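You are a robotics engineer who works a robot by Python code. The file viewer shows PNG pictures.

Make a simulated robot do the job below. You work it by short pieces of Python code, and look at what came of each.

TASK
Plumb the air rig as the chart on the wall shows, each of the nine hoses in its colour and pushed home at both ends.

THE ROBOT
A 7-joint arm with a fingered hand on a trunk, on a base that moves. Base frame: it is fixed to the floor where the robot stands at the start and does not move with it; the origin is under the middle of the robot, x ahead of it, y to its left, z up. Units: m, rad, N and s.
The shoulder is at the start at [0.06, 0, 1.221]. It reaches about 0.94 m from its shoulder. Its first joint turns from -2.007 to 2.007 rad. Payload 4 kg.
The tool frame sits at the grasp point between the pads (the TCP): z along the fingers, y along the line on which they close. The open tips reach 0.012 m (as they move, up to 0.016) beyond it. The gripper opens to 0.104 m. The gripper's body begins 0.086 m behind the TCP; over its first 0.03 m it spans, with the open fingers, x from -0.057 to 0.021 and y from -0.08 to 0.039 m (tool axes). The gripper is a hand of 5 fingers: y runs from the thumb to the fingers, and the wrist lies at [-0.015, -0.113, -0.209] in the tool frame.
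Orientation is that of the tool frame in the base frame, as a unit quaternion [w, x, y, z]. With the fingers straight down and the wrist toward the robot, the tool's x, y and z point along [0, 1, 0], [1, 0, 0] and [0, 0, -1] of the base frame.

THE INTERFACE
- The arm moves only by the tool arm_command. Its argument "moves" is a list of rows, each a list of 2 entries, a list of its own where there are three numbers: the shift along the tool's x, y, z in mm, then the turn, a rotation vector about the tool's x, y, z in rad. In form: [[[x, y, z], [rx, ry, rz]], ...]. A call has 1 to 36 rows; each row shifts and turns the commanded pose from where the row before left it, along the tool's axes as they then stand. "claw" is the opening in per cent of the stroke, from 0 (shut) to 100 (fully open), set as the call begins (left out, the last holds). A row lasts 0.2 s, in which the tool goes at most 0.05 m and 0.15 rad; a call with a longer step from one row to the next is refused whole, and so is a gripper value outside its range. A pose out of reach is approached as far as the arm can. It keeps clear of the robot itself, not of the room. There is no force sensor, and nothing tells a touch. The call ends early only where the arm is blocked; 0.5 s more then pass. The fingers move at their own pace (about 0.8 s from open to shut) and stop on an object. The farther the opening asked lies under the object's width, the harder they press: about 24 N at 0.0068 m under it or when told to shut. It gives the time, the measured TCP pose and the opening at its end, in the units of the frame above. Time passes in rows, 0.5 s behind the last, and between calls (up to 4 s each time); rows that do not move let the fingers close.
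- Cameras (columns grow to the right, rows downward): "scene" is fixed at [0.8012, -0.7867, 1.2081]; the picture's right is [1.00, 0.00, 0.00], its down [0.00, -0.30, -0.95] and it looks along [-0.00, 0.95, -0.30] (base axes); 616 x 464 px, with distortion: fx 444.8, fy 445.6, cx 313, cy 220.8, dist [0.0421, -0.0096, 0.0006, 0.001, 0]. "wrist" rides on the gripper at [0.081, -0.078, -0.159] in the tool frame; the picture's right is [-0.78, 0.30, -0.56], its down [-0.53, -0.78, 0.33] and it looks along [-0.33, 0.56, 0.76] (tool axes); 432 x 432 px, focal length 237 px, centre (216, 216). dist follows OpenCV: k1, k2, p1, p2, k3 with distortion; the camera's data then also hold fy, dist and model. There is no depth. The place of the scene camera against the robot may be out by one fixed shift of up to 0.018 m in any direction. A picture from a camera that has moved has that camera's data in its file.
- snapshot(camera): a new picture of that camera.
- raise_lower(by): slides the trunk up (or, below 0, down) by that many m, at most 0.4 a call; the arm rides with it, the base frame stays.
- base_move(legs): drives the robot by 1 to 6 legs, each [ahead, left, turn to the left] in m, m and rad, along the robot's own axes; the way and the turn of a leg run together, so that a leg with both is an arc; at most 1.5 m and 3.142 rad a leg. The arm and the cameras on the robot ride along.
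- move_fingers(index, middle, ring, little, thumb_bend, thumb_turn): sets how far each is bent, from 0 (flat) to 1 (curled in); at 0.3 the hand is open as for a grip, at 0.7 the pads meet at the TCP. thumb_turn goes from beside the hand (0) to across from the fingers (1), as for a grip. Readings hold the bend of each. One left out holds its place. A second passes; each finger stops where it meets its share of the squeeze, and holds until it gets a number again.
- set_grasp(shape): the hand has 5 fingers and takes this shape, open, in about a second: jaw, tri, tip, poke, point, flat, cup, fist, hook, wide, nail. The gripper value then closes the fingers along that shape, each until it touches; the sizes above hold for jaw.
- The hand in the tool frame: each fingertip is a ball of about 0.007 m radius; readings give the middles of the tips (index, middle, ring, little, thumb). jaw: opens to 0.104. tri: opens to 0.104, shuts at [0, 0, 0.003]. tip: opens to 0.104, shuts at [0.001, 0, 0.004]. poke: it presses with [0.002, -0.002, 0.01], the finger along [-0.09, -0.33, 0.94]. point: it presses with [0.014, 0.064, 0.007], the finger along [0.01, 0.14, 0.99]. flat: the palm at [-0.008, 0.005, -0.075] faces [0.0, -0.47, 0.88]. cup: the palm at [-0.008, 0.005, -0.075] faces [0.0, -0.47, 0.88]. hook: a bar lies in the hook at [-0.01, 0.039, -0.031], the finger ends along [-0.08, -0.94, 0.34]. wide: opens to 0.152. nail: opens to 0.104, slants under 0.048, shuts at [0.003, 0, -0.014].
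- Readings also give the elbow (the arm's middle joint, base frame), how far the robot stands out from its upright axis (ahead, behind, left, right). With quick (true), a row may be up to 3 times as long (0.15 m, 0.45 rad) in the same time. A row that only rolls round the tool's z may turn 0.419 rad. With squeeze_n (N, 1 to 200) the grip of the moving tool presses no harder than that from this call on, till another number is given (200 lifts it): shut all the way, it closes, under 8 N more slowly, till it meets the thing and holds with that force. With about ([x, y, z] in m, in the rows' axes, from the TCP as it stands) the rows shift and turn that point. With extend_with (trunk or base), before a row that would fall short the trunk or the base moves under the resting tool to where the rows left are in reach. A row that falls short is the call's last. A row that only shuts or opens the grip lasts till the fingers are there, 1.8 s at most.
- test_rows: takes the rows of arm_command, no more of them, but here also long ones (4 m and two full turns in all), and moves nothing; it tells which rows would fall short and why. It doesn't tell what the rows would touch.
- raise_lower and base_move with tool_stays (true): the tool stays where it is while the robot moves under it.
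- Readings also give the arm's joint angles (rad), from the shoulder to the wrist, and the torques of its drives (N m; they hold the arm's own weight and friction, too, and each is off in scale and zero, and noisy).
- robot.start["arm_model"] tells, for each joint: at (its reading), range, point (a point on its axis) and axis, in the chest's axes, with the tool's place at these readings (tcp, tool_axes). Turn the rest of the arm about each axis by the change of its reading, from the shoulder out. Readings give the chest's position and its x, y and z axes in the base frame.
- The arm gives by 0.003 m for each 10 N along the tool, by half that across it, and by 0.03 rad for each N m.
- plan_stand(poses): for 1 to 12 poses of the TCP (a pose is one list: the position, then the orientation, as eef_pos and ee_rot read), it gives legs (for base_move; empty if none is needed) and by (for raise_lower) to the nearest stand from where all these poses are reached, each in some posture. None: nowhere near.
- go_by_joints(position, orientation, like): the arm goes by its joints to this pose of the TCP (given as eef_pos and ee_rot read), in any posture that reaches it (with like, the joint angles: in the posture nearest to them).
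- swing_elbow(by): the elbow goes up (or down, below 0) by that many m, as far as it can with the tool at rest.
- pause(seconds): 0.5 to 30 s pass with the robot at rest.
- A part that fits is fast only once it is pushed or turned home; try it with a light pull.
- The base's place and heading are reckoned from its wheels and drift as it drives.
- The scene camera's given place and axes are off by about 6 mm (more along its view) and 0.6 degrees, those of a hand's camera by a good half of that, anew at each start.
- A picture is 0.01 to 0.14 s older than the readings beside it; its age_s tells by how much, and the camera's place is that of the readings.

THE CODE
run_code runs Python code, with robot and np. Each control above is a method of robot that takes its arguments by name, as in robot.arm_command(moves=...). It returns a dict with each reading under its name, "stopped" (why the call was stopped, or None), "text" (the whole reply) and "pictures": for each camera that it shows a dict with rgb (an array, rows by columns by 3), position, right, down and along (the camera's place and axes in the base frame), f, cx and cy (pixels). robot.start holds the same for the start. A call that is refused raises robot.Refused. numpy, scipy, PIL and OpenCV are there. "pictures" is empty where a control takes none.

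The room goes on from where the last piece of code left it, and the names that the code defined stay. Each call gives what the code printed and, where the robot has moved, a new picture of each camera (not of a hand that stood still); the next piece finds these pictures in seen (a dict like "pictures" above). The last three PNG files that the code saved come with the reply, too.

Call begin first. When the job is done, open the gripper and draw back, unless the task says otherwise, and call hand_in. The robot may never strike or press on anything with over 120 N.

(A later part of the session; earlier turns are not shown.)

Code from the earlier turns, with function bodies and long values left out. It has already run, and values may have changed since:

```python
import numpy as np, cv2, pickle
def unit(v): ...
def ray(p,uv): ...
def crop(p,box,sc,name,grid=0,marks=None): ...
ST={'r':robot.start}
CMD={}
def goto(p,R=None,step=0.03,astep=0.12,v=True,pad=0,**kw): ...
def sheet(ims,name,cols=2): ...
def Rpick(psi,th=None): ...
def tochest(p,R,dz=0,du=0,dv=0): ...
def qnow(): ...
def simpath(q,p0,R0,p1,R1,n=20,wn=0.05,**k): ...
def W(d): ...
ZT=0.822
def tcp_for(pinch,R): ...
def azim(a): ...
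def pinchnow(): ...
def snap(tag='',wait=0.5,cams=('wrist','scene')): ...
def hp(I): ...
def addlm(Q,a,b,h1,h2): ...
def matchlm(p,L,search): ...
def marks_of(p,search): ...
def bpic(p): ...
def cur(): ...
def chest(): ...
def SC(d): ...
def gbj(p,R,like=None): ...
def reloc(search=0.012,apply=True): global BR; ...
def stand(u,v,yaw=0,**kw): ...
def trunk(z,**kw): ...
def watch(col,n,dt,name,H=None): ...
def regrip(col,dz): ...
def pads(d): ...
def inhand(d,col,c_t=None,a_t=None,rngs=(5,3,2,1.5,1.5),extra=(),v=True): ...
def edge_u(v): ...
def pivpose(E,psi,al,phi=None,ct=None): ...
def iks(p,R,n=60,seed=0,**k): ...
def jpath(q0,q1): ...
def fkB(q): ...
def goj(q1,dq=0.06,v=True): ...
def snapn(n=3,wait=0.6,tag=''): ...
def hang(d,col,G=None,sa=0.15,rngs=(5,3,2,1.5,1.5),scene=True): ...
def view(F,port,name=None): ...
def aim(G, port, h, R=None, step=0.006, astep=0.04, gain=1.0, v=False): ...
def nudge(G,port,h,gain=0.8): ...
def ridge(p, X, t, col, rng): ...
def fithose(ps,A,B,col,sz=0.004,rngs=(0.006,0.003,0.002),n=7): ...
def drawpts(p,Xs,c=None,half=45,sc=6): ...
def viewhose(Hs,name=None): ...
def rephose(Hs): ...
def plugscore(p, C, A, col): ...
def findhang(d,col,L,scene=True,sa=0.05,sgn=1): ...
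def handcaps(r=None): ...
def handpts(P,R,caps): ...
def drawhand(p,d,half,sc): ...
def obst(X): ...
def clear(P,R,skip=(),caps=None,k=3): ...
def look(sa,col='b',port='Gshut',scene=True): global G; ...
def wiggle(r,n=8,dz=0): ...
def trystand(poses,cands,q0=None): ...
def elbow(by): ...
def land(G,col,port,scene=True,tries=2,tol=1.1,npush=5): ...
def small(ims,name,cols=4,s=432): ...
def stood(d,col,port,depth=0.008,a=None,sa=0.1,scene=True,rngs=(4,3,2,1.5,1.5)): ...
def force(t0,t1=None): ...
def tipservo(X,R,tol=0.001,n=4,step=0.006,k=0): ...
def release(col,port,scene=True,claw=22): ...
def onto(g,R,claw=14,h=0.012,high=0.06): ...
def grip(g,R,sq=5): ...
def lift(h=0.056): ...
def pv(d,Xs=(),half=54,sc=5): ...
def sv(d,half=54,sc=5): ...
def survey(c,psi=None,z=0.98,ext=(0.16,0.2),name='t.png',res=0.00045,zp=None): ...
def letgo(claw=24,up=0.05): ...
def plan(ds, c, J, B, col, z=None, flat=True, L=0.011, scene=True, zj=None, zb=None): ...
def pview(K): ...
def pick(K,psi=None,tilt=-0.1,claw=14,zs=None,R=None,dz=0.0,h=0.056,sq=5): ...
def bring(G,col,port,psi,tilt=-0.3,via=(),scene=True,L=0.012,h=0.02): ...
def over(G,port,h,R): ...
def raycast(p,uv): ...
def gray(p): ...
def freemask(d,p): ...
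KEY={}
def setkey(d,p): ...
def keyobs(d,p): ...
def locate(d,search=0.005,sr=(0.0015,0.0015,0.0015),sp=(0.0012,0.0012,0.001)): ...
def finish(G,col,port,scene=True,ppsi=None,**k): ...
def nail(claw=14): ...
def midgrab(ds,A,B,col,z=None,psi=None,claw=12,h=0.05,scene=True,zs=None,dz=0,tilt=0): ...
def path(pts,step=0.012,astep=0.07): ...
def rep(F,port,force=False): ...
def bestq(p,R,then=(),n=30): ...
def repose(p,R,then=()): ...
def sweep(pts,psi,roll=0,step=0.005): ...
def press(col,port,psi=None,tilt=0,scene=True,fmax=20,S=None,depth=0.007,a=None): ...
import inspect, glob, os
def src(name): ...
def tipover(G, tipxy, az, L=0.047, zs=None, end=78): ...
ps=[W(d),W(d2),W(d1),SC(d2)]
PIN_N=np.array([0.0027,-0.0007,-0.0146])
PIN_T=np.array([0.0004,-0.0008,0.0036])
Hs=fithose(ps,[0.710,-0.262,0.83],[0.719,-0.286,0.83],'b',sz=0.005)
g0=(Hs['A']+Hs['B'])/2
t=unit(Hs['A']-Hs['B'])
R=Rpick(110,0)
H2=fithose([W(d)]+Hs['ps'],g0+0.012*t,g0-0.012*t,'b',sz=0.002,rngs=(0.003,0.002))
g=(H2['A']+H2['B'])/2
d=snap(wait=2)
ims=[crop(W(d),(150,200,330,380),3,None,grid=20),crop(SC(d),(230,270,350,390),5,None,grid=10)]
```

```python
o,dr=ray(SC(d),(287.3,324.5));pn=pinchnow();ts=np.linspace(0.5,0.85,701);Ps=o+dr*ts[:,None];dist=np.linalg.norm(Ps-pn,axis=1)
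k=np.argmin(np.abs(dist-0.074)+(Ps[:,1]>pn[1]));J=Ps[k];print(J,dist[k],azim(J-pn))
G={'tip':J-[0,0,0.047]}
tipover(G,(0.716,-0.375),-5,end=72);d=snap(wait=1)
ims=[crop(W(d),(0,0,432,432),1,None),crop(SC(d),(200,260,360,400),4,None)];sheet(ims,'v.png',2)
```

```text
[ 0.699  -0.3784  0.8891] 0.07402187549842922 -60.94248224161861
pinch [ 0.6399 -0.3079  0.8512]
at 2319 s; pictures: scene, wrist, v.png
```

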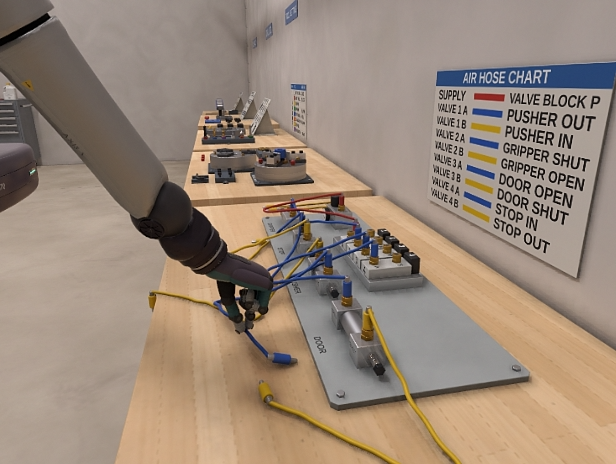

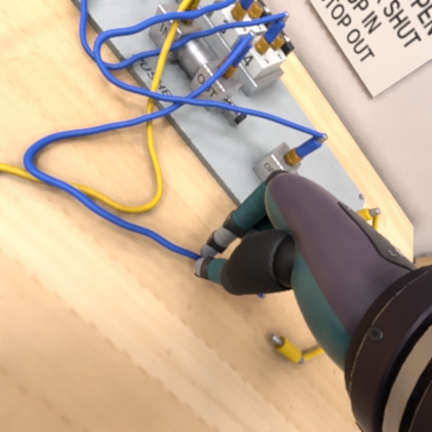

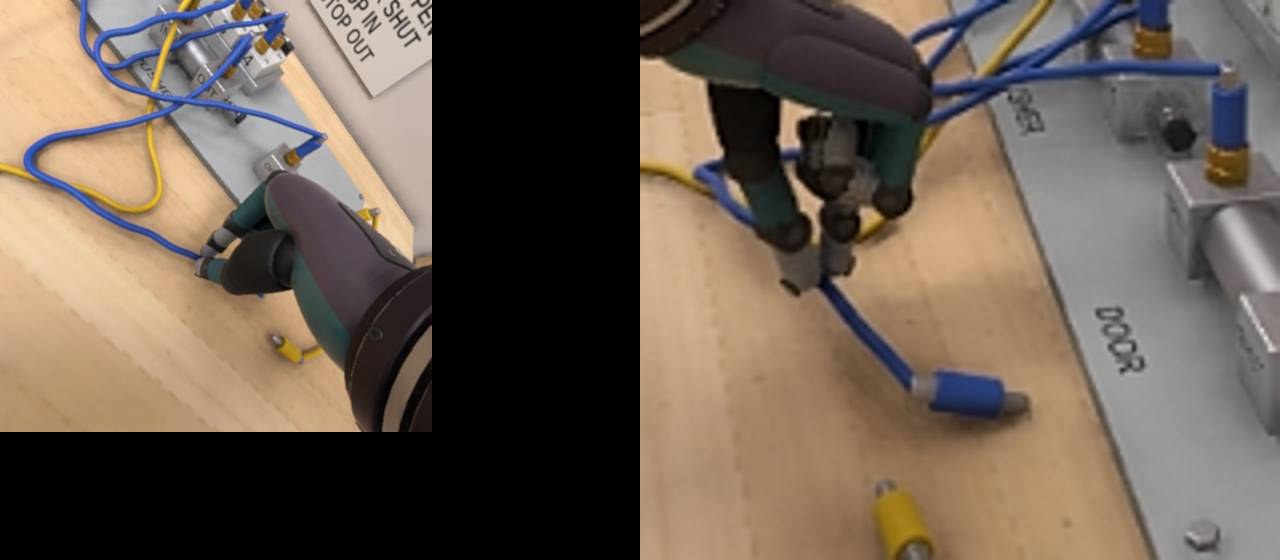

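```python
goto(CMD['p']+[0,0,-0.013],step=0.004,v=False);letgo(claw=24,up=0.06)
nail(11);PIN=PIN_N.copy()
d1=survey([0.66,-0.39],105,z=0.95,ext=(0.12,0.16),res=0.0003,name='t.png')
```

```text
q [ 1.21  1.    0.76  1.8  -0.35  0.17 -0.76]
at 2331 s; pictures: scene, wrist, t.png
```

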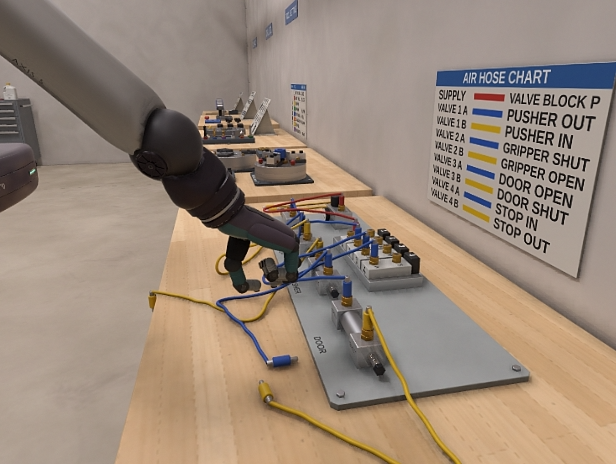

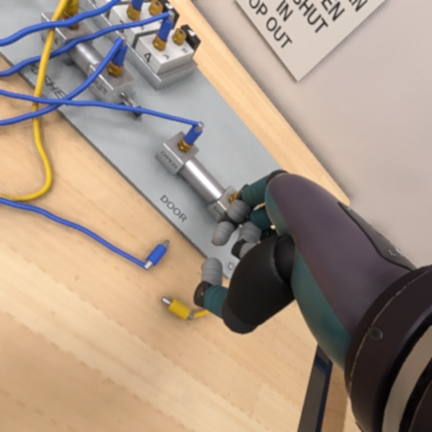

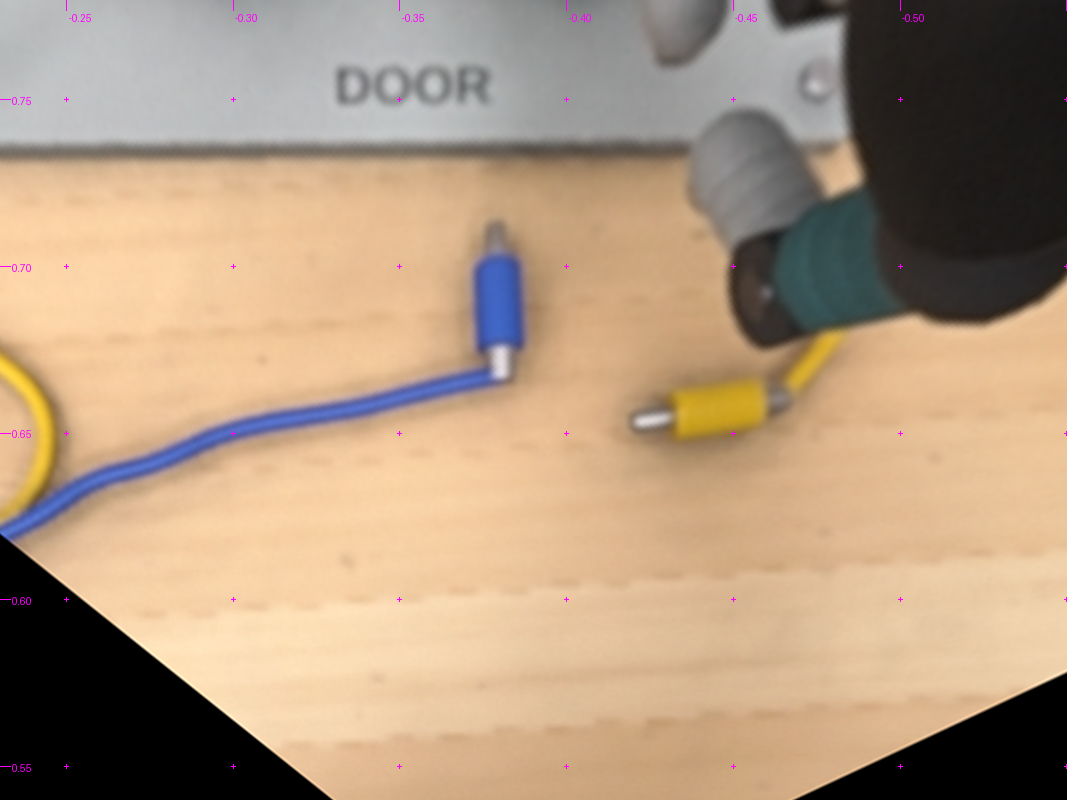

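```python
Gt={'top_t':np.array([0.0145,-0.004,-0.017])}
for port in ('1A',):
  for psi in range(-90,181,15):
    R=Rpick(psi,-0.3);print(port,psi,clear(over(Gt,port,-0.017,R),R,skip=('fit'+port,),k=2),'|',clear(over(Gt,port,-0.017,Rpick(psi,0)),Rpick(psi,0),skip=('fit'+port,),k=1))
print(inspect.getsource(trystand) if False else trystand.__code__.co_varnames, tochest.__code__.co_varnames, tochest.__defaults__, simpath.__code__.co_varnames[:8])
```

```text
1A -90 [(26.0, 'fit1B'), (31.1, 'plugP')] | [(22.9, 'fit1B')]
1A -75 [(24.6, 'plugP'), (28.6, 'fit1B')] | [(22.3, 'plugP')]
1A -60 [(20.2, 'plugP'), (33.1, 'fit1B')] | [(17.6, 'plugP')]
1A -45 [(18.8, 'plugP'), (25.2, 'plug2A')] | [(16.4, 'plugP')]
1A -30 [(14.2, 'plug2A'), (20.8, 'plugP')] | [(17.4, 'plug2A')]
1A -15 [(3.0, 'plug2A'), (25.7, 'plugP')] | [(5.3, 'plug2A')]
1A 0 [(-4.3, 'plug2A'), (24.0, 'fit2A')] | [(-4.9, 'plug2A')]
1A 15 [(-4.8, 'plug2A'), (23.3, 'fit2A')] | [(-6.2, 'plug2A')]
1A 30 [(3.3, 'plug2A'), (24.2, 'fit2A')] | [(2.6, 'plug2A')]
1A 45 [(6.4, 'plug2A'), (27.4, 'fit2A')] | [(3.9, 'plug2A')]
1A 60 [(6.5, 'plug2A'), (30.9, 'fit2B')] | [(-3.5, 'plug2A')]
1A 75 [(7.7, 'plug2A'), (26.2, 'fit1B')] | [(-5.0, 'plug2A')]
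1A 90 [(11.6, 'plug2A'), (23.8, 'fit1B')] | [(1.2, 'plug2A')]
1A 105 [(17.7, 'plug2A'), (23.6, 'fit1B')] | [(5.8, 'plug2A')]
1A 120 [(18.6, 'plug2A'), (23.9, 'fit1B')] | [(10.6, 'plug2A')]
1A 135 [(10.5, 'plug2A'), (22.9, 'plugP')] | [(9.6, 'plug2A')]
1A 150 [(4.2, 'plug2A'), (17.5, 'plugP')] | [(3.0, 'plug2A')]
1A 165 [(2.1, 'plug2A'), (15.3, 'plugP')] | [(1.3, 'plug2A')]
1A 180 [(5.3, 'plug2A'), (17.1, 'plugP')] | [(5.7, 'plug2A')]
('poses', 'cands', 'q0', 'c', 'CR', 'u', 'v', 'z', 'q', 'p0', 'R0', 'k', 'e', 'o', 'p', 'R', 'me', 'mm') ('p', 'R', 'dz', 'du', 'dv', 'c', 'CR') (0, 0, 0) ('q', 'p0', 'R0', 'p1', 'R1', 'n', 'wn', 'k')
at 2331 s; pictures: none, as the robot has not moved
```

```python
def PR(pt,psi,tilt=0):
    R=Rpick(psi,tilt);return (tcp_for(pt,R),R)
g=np.array([0.6645,-0.368,0.828])
Rl=Rpick(50,-0.35)
poses=[PR(g,-68,-0.1),PR(g+[0,0,0.08],-68,-0.1),PR((0.70,-0.3,1.0),-40),PR((0.78,-0.15,1.06),0),PR((0.87,-0.03,1.02),40),(over(Gt,'1A',-0.017,Rl),Rl)]
trystand(poses,[(0.22,0.1,1.22),(0.25,0.0,1.22),(0.25,0.1,1.3),(0.25,-0.1,1.3),(0.28,0.05,1.22),(0.25,-0.2,1.3)])
```

```text
(0.22, 0.1, 1.22) [0.5, 1.7, -1.1, 0.5, 0.6, 1.5, 1.9] e0 m0.43 | [0.4, 1.6, -1.0, 0.7, 0.5, 1.5, 1.8] e0 m0.49 | [0.0, 1.3, -1.0, 1.3, 0.4, 1.0, 1.5] e0 m0.59 | [-0.3, 1.0, -1.0, 1.5, 0.2, 0.7, 1.1] e0 m1.02 | [-0.3, 1.0, -0.7, 1.5, 0.2, 0.4, 0.8] e0 m1.09 | [-0.4, 1.3, -0.8, 1.2, 0.0, 0.5, 0.8] e0 m1.15
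(0.25, 0.0, 1.22) [0.1, 1.7, -1.2, 1.1, 0.9, 1.3, 1.7] e0 m0.36 | [0.1, 1.5, -1.1, 1.2, 0.7, 1.3, 1.7] e0 m0.69 | [-0.3, 1.2, -1.2, 1.6, 0.5, 1.0, 1.5] e0 m0.73 | [-0.7, 1.0, -1.1, 1.7, 0.4, 0.8, 1.2] e0 m0.93 | [-0.7, 1.0, -0.9, 1.6, 0.3, 0.4, 0.9] e0 m0.93 | [-0.6, 1.3, -0.8, 1.3, 0.2, 0.6, 0.9] e0 m1.03
(0.25, 0.1, 1.3) [0.5, 1.9, -1.2, 0.4, 0.8, 1.4, 2.0] e0 m0.38 | [0.4, 1.7, -1.1, 0.7, 0.6, 1.4, 1.8] e0 m0.42 | [0.0, 1.4, -1.1, 1.3, 0.6, 0.9, 1.4] e0 m0.70 | [-0.4, 1.2, -1.0, 1.7, 0.5, 0.5, 1.0] e0 m1.00 | [-0.4, 1.1, -0.7, 1.6, 0.3, 0.2, 0.7] e0 m0.99 | [-0.5, 1.5, -0.8, 1.2, 0.3, 0.4, 0.7] e0 m1.07
(0.25, -0.1, 1.3) [0.8, 1.6, 0.5, 1.2, 2.1, -1.3, -0.3] e0 m0.51 | [0.9, 1.4, 0.7, 1.3, 2.0, -1.5, -0.2] e0 m0.55 | [0.7, 1.1, 0.7, 1.7, 1.9, -1.4, -0.3] e0 m0.56 | [0.4, 1.0, 0.7, 1.7, 1.8, -1.3, -0.6] e0 m0.64 | [0.2, 1.1, 0.7, 1.5, 1.5, -1.1, -0.9] e0 m0.70 | [-0.0, 1.4, 0.6, 1.1, 1.6, -1.2, -1.4] e0 m0.79
(0.28, 0.05, 1.22) [0.2, 1.8, -1.2, 1.1, 0.9, 1.3, 1.7] e0 m0.28 | [0.2, 1.5, -1.1, 1.2, 0.7, 1.3, 1.7] e0 m0.73 | [-0.2, 1.2, -1.1, 1.6, 0.5, 0.9, 1.4] e0 m0.77 | [-0.6, 1.0, -1.1, 1.8, 0.4, 0.6, 1.1] e0 m0.84 | [-0.6, 0.9, -0.8, 1.8, 0.3, 0.3, 0.8] e0 m0.84 | [-0.6, 1.3, -0.8, 1.5, 0.2, 0.5, 0.8] e0 m0.91
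(0.25, -0.2, 1.3) [0.7, 1.6, 0.6, 1.3, 2.0, -1.3, -0.0] e0 m0.53 | [0.8, 1.4, 0.8, 1.5, 2.0, -1.4, 0.0] e0 m0.56 | [0.6, 1.2, 0.8, 1.7, 2.0, -1.4, -0.1] e0 m0.56 | [0.2, 1.0, 0.7, 1.6, 1.9, -1.4, -0.5] e0 m0.57 | [-0.1, 1.2, 0.7, 1.4, 1.6, -1.2, -0.9] e0 m0.60 | [-0.2, 1.5, 0.6, 0.8, 1.7, -1.3, -1.5] e0 m0.67
at 2331 s; pictures: none, as the robot has not moved
```

```python
goto([0.66,-0.28,1.08],Rpick(60,0),v=False)
stand(0.25,-0.02);KEY.clear()
goto([0.76,-0.1,1.04],Rpick(45,0),v=False);d=reloc()
print(qnow().round(2))
p,R=PR((0.67,-0.34,1.02),-68,0)
qq,me,mm=simpath(qnow(),CMD['p'],CMD['R'],p,R,n=20);print(qq.round(2),me,mm)
```

```text
stand [ 0.2484 -0.0162  1.2205] tool [ 0.758  -0.1016  1.0793]
reloc [-0.   0.4 -1.4 -1.3 -2.3 -0.8] 5.0 res 0.1
[-0.71  0.69 -0.95  2.05  0.5   0.18  0.35]
[-0.14  1.31 -1.24  1.42  0.59  1.35  1.74] 3.8588488413751784e-16 0.6073989860172277
at 2338 s; pictures: scene, wrist
```

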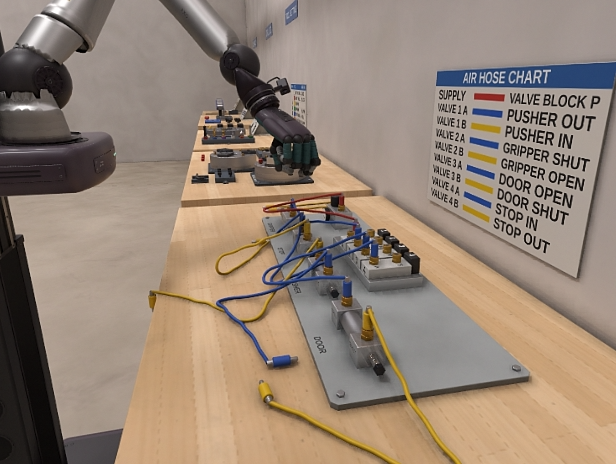

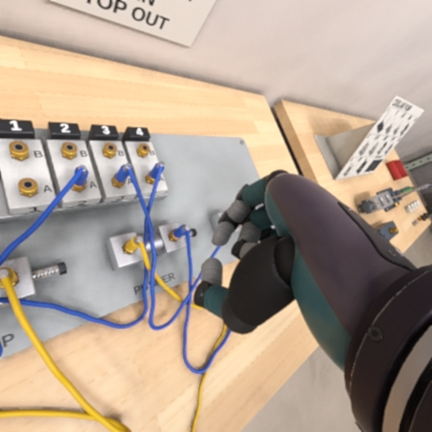

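```python
goto(p,R,v=False);print(qnow().round(2))
d1=survey([0.668,-0.36],-68,z=0.92,ext=(0.09,0.12),res=0.00025,name='t.png')
```

```text
[-0.16  1.39 -1.34  1.42  0.69  1.4   1.67]
q [-0.08  1.53 -1.24  1.37  0.78  1.28  1.72]
at 2344 s; pictures: scene, wrist, t.png
```

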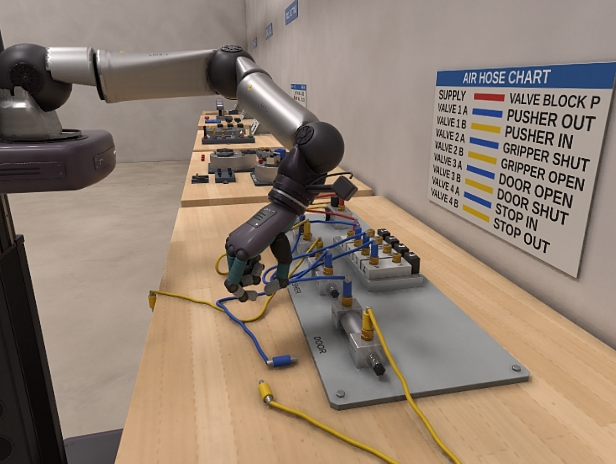

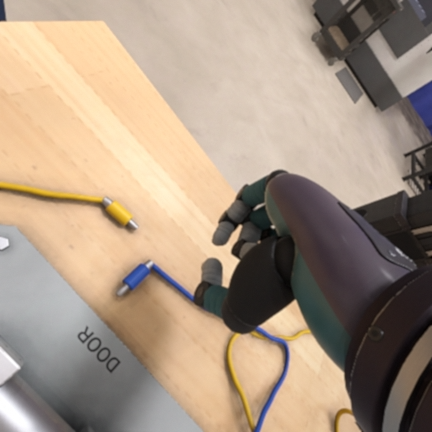

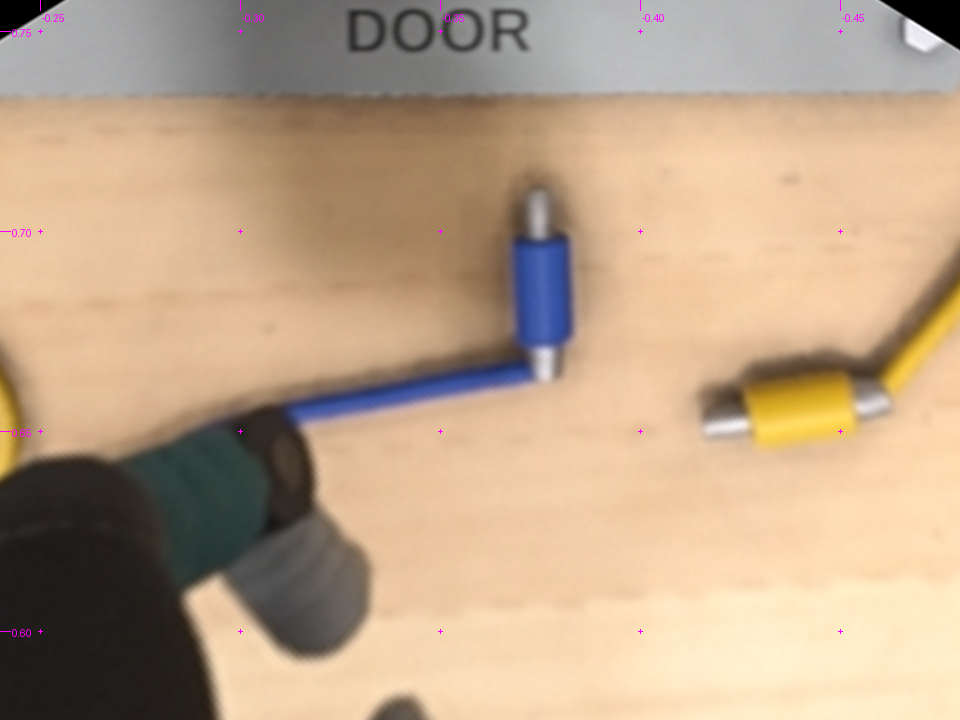

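```python
K=plan([d1],(0.685,-0.3755),(0.664,-0.376),(0.66,-0.345),'b',scene=False,L=0.012)
K['g'][2]=ZT+0.006
R=Rpick(-68,-0.1);print(clear(tcp_for(K['g'],R),R))
G=pick(K,psi=-68,claw=11,tilt=-0.1)
small(pview(K)+G['ims'],'v.png',5,360)
```

```text
plug [ 0.6865 -0.3758  0.829 ] [ 1.    0.05 -0.  ] [39] 0.64 | g [ 0.6646 -0.3647  0.8282] psi -79 [7] 0.03
[(-2.4, 'bench'), (25.5, 'plate'), (35.8, 'plugDshut')]
shift [ 0.4  0.1 -0. ] [38] 0.36
pinch err [-1.1 -0.6 -0.4] q [ 0.05  1.71 -1.13  1.14  0.84  1.28  1.79]
closed 0.0013 [0.0039, 0.0054, -0.0141] [0.0025, -0.0113, -0.0148]
hang 1.4 [ 16.4  -3.2 -20.4] [ 0.    0.05 -1.  ] [26, 36] 0.48 tips [0.0046, 0.0057, -0.013] [0.0025, -0.0113, -0.0148]
at 2359 s; pictures: scene, wrist, v.png
```

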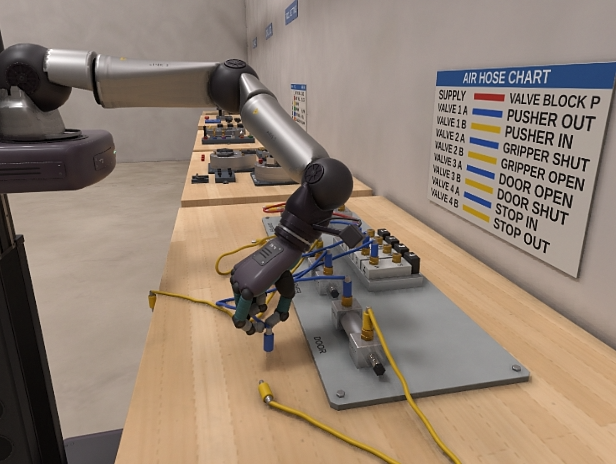

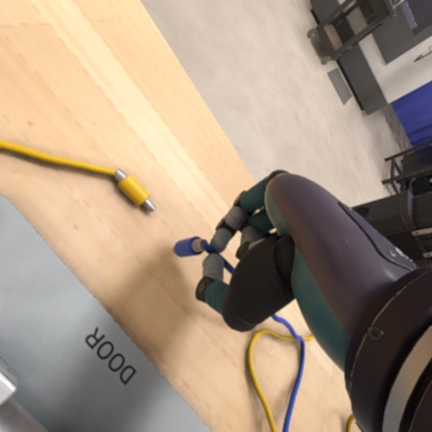

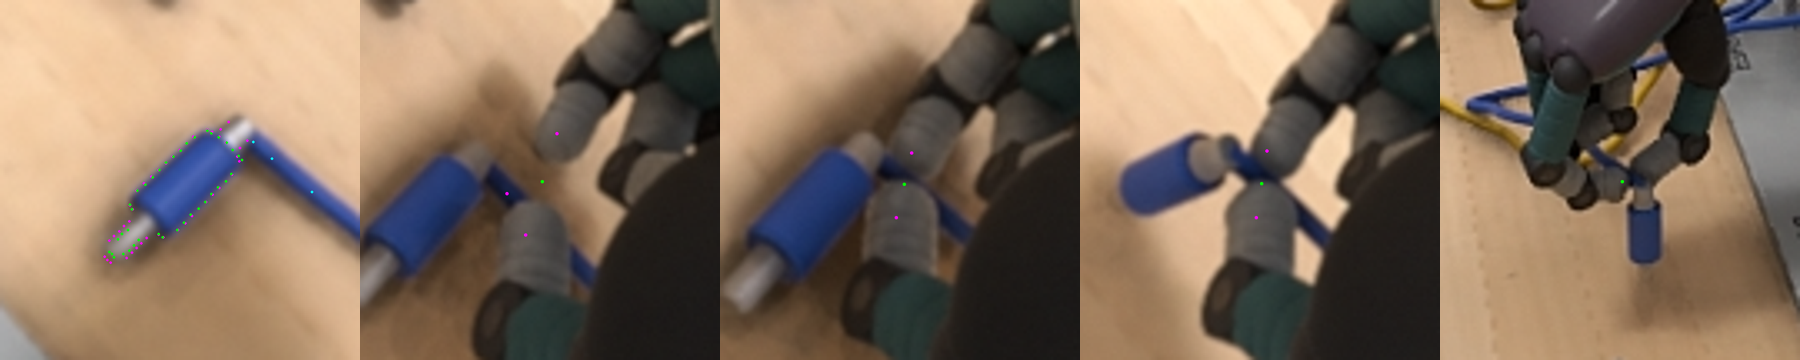

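```python
ims=[]
path([((0.68,-0.34,0.96),-58),((0.73,-0.25,1.04),-28)]);d=snap();ims+=[crop(SC(d),(130,130,430,400),2,None)]
path([((0.78,-0.14,1.06),5),((0.84,-0.05,1.04),30)]);d=snap();ims+=[crop(SC(d),(130,130,430,400),2,None),crop(W(d),(0,0,432,432),1,None)]
sheet(ims,'v.png',3);print(qnow().round(2),ST['r']['fingertips'][0],ST['r']['fingertips'][4])
```

```text
[-0.85  1.09 -1.12  1.7   0.61  0.57  0.77] [0.0046, 0.0057, -0.013] [0.0025, -0.0113, -0.0148]
at 2376 s; pictures: scene, wrist, v.png
```

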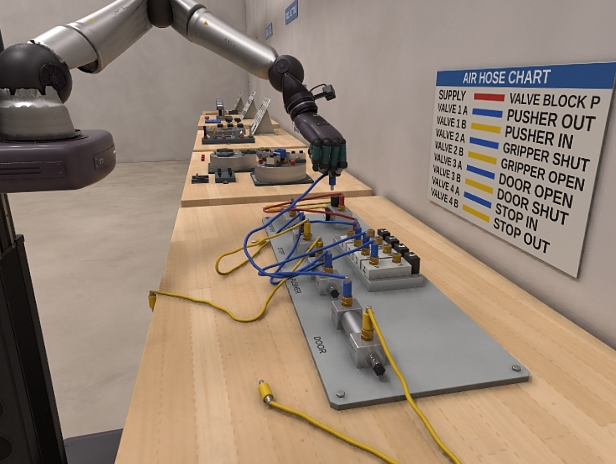

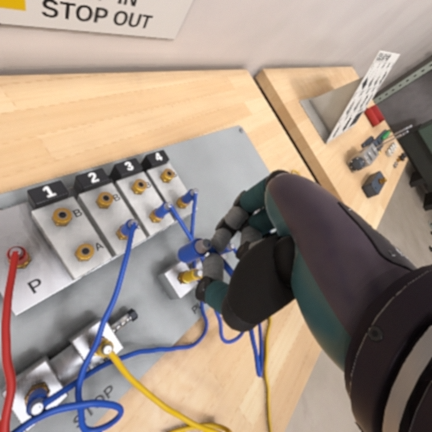

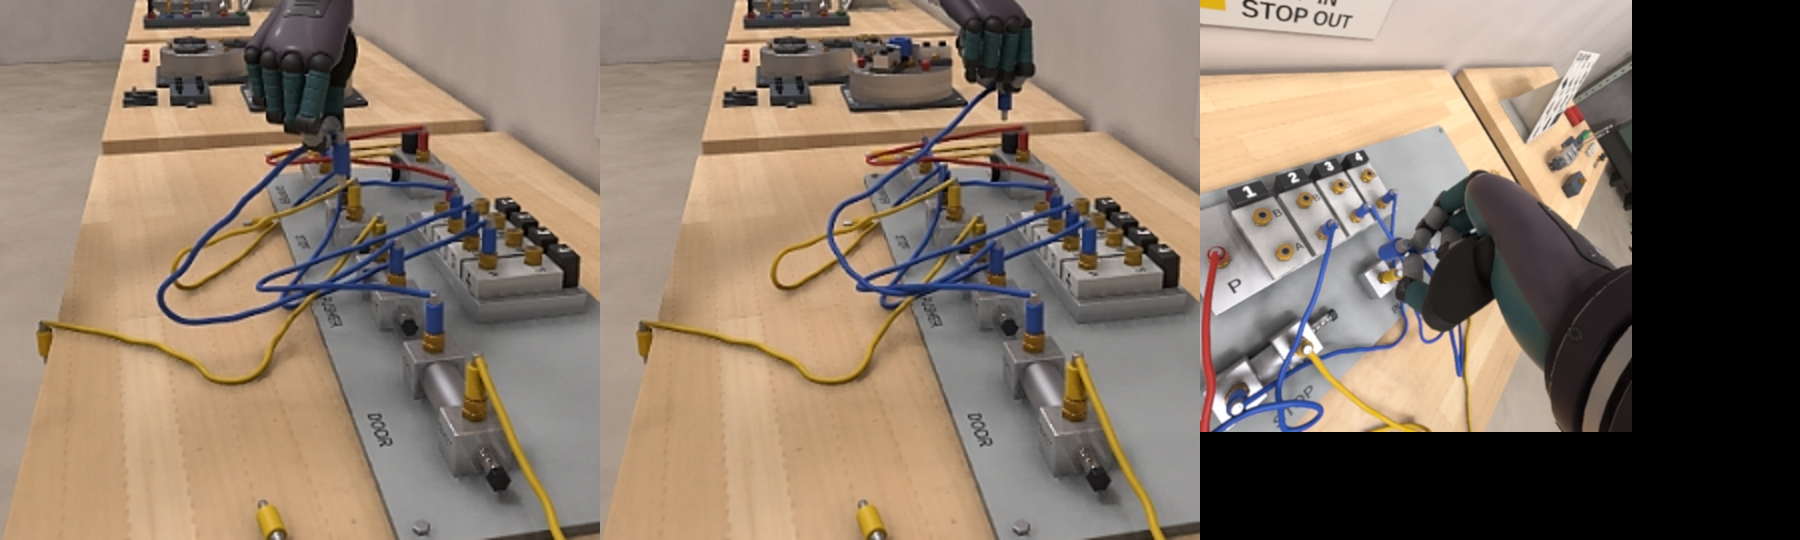

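```python
d=snap();G=findhang(d,'b',0.014,scene=True);print(G['score'],G['top_t']*1000,G['a'],G['n'])
G=bring(G,'b','1A',50,tilt=-0.33,L=0.014)
small(view(G,'1A')+[sv(G['d'],half=90,sc=3)],'v.png',3,540)
```

```text
1.2943056008356681 [ 14.8899  -1.7042 -21.396 ] [-0.0025  0.0063 -1.    ] [24, 26]
clear [(10.6, 'plug2A'), (25.4, 'fit2A'), (33.6, 'fit1B')]
  e [-2.  -3.3 23.2] lean [-1.  1.] [36, 33] lm7.0 c0.6
q [-0.76  1.36 -1.04  1.35  0.49  0.66  0.63] score 1.48
at 2384 s; pictures: scene, wrist, v.png
```

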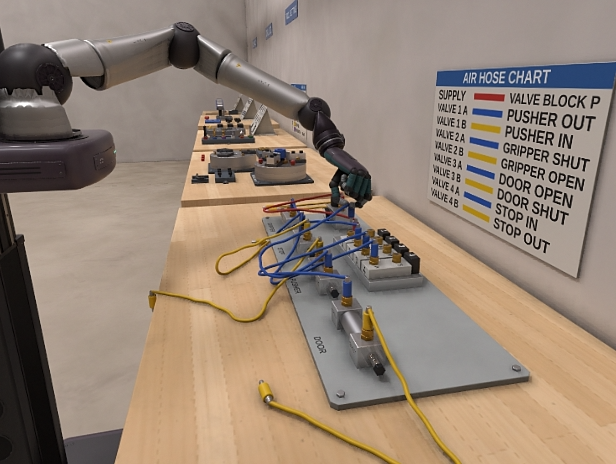

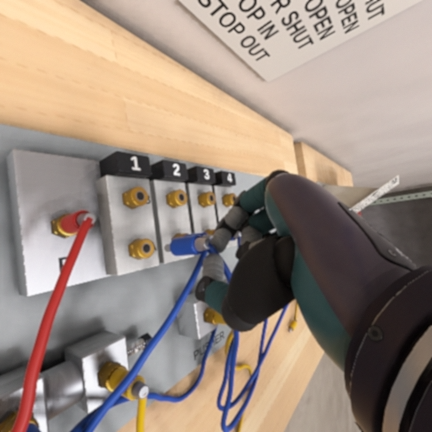

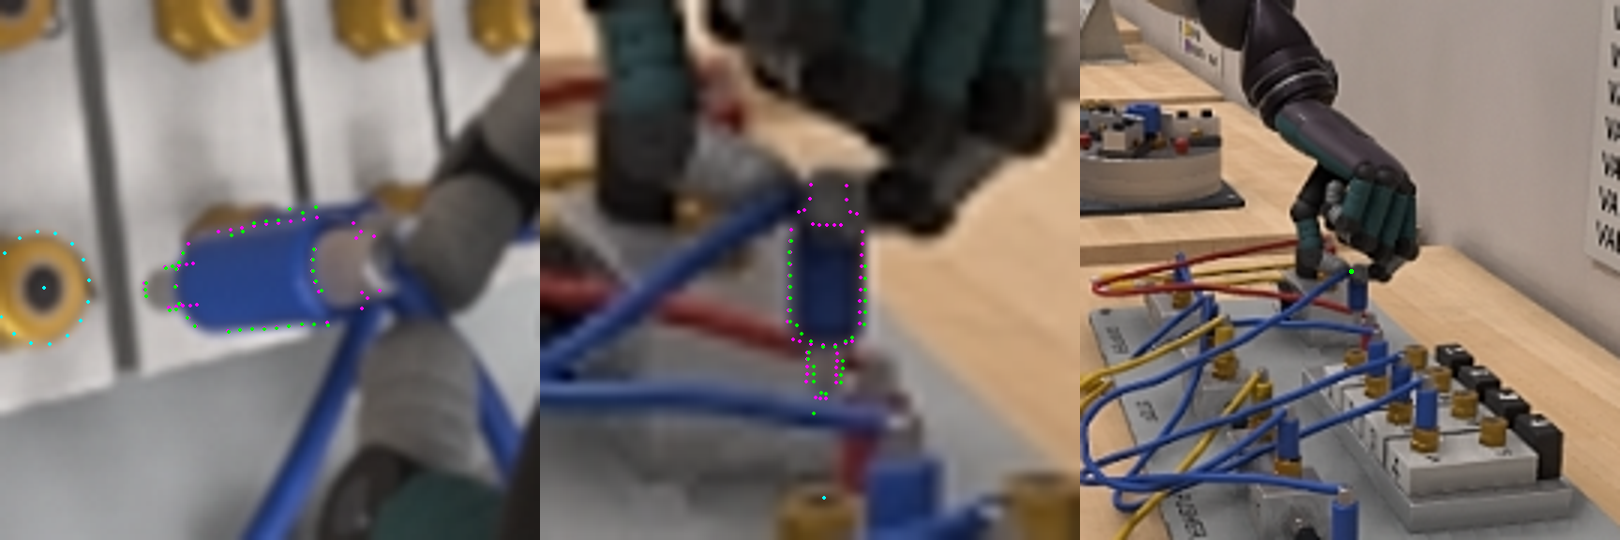

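```python
G=land(G,'b','1A',scene=True,sf=0.05);print('landed',G['ok']);small(G['ims'][-4:],'v.png',4,400)
```

```text
e [-0.5  1.1  6.5] lean [0. 3.] [37, 26] lm7.0 c0.4
  e [ 0.4 -1.3  3.6] lean [-0.  1.] [36, 26] lm6.0 c0.4
  e [1.9 1.6 4.7] lean [0. 1.] [39, 21] lm5.0 c0.7
  e [ 0.1 -1.9  1.6] lean [0. 2.] [37, 22] lm6.0 c0.6
  e [-0.4  1.1  3.5] lean [0. 3.] [37, 25] lm5.0 c0.4
  e [-0.7 -0.5 -2.6] lean [0. 1.] [37, 18] lm5.0 c0.4
  e [-0.4 -0.3 -3. ] lean [ 0. -0.] [36, 20] lm5.0 c0.6
  e [-0.1  0.2 -4.3] lean [-1.  1.] [30, 19] lm4.0 c0.8
  e [ 0.   0.4 -6.1] lean [-0.  1.] [30, 18] lm4.0 c0.8
  e [-0.   0.6 -7.1] lean [-1.  1.] [28, 13] lm4.0 c0.8
landed True
at 2402 s; pictures: scene, wrist, v.png
```

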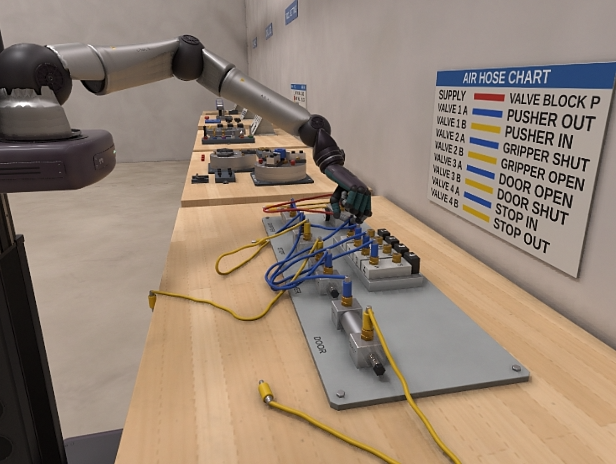

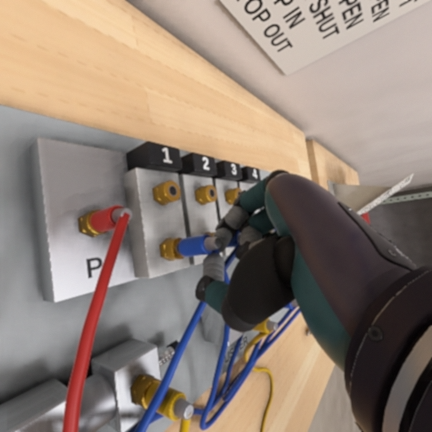

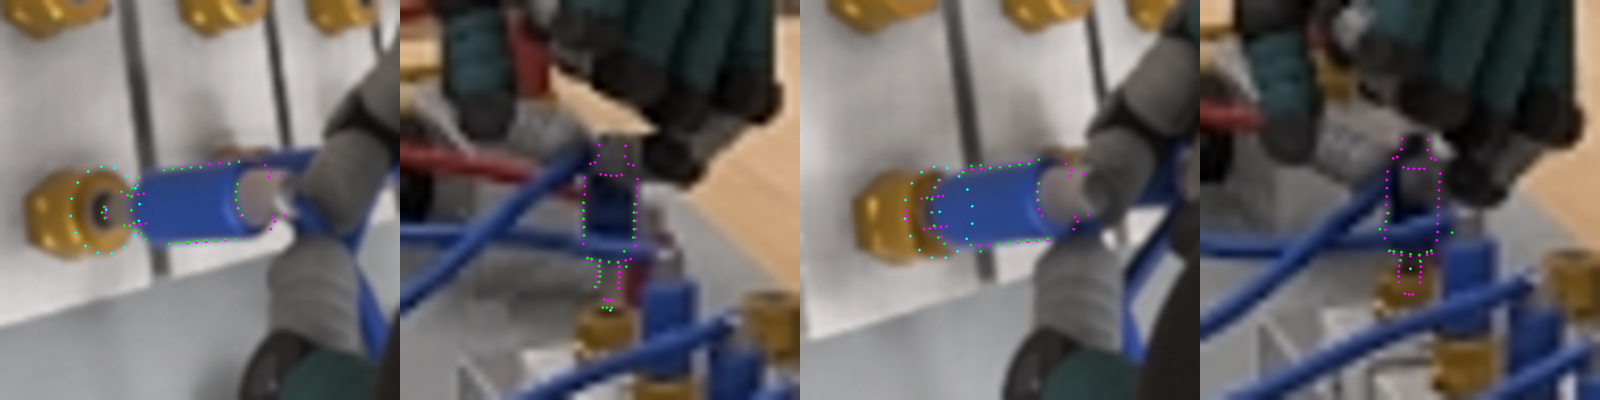

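```python
def seat(col,port,psi=None,scene=True,claw=22):
    S=release(col,port,scene=scene,claw=claw);ims=S['ims']
    if S['depth']>3:
        S=press(col,port,psi=psi,scene=scene,depth=S['depth']/1000,a=S['a']);ims+=S['ims'];print('home',S['ok'],S['depth'])
    small(ims[:2]+ims[-2:],'v.png',4,400);return S
S=seat('b','1A',psi=65)
```

```text
e [-0.1  0.8 -6.6] lean [1. 5.] [35, 33] lm6.0 c0.8
  e [-0.5  0.9 -6.6] lean [1. 4.] [32, 32] lm14.0 c0.8
tip err [0.4 0.1 1.1]
  press (-1,-3,47.0)2N (0,-3,44.5)7N (-2,-1,42.7)7N (1,-3,42.0)12N (1,-1,38.3)9N (-1,0,36.1)14N (-1,0,35.8)18N (-1,-1,35.1)24N
  e [ -0.1   0.7 -13.7] lean [-0.  2.] [37, 31] lm15.0 c1.0
home True 13.696294477160698
at 2429 s; pictures: scene, wrist, v.png
```

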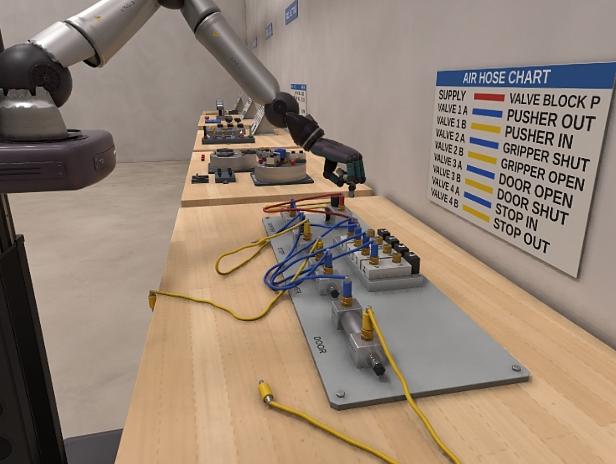

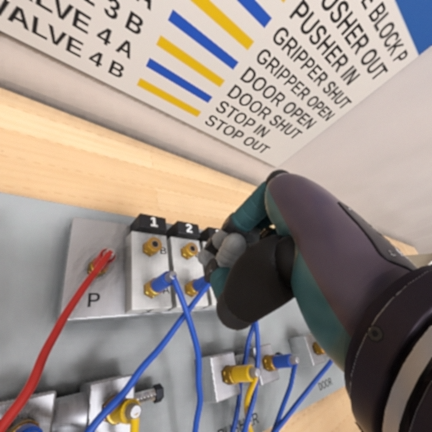

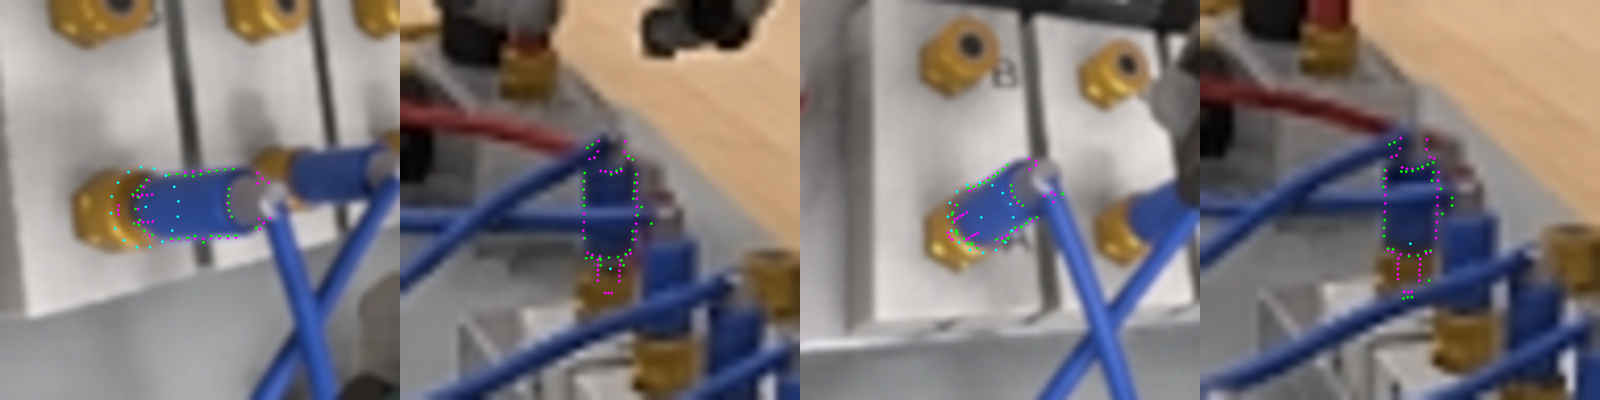

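```python
goto(CMD['p']+[0,0,0.05],step=0.015,v=False);goto([0.74,-0.1,1.08],Rpick(80,0),v=False);nail(11)
stand(0.13,-0.06);KEY.clear();goto([0.76,-0.1,1.03],Rpick(75,0),v=False);d=reloc()
da=survey([0.66,-0.16],80,z=1.08,ext=(0.28,0.36),res=0.0006,name='t.png',zp=0.86)
crop(SC(da),(120,190,380,380),5,'b.png')
```

```text
stand [ 0.1333 -0.0601  1.2262] tool [ 0.625  -0.1432  1.111 ]
reloc [ 0.  -0.   0.4  2.8 -1.5 -0.2] 12.0 res 0.05
q [ 0.44  0.4   0.17  2.01  0.    0.08 -0.12]
at 2445 s; pictures: scene, wrist, t.png, b.png
```

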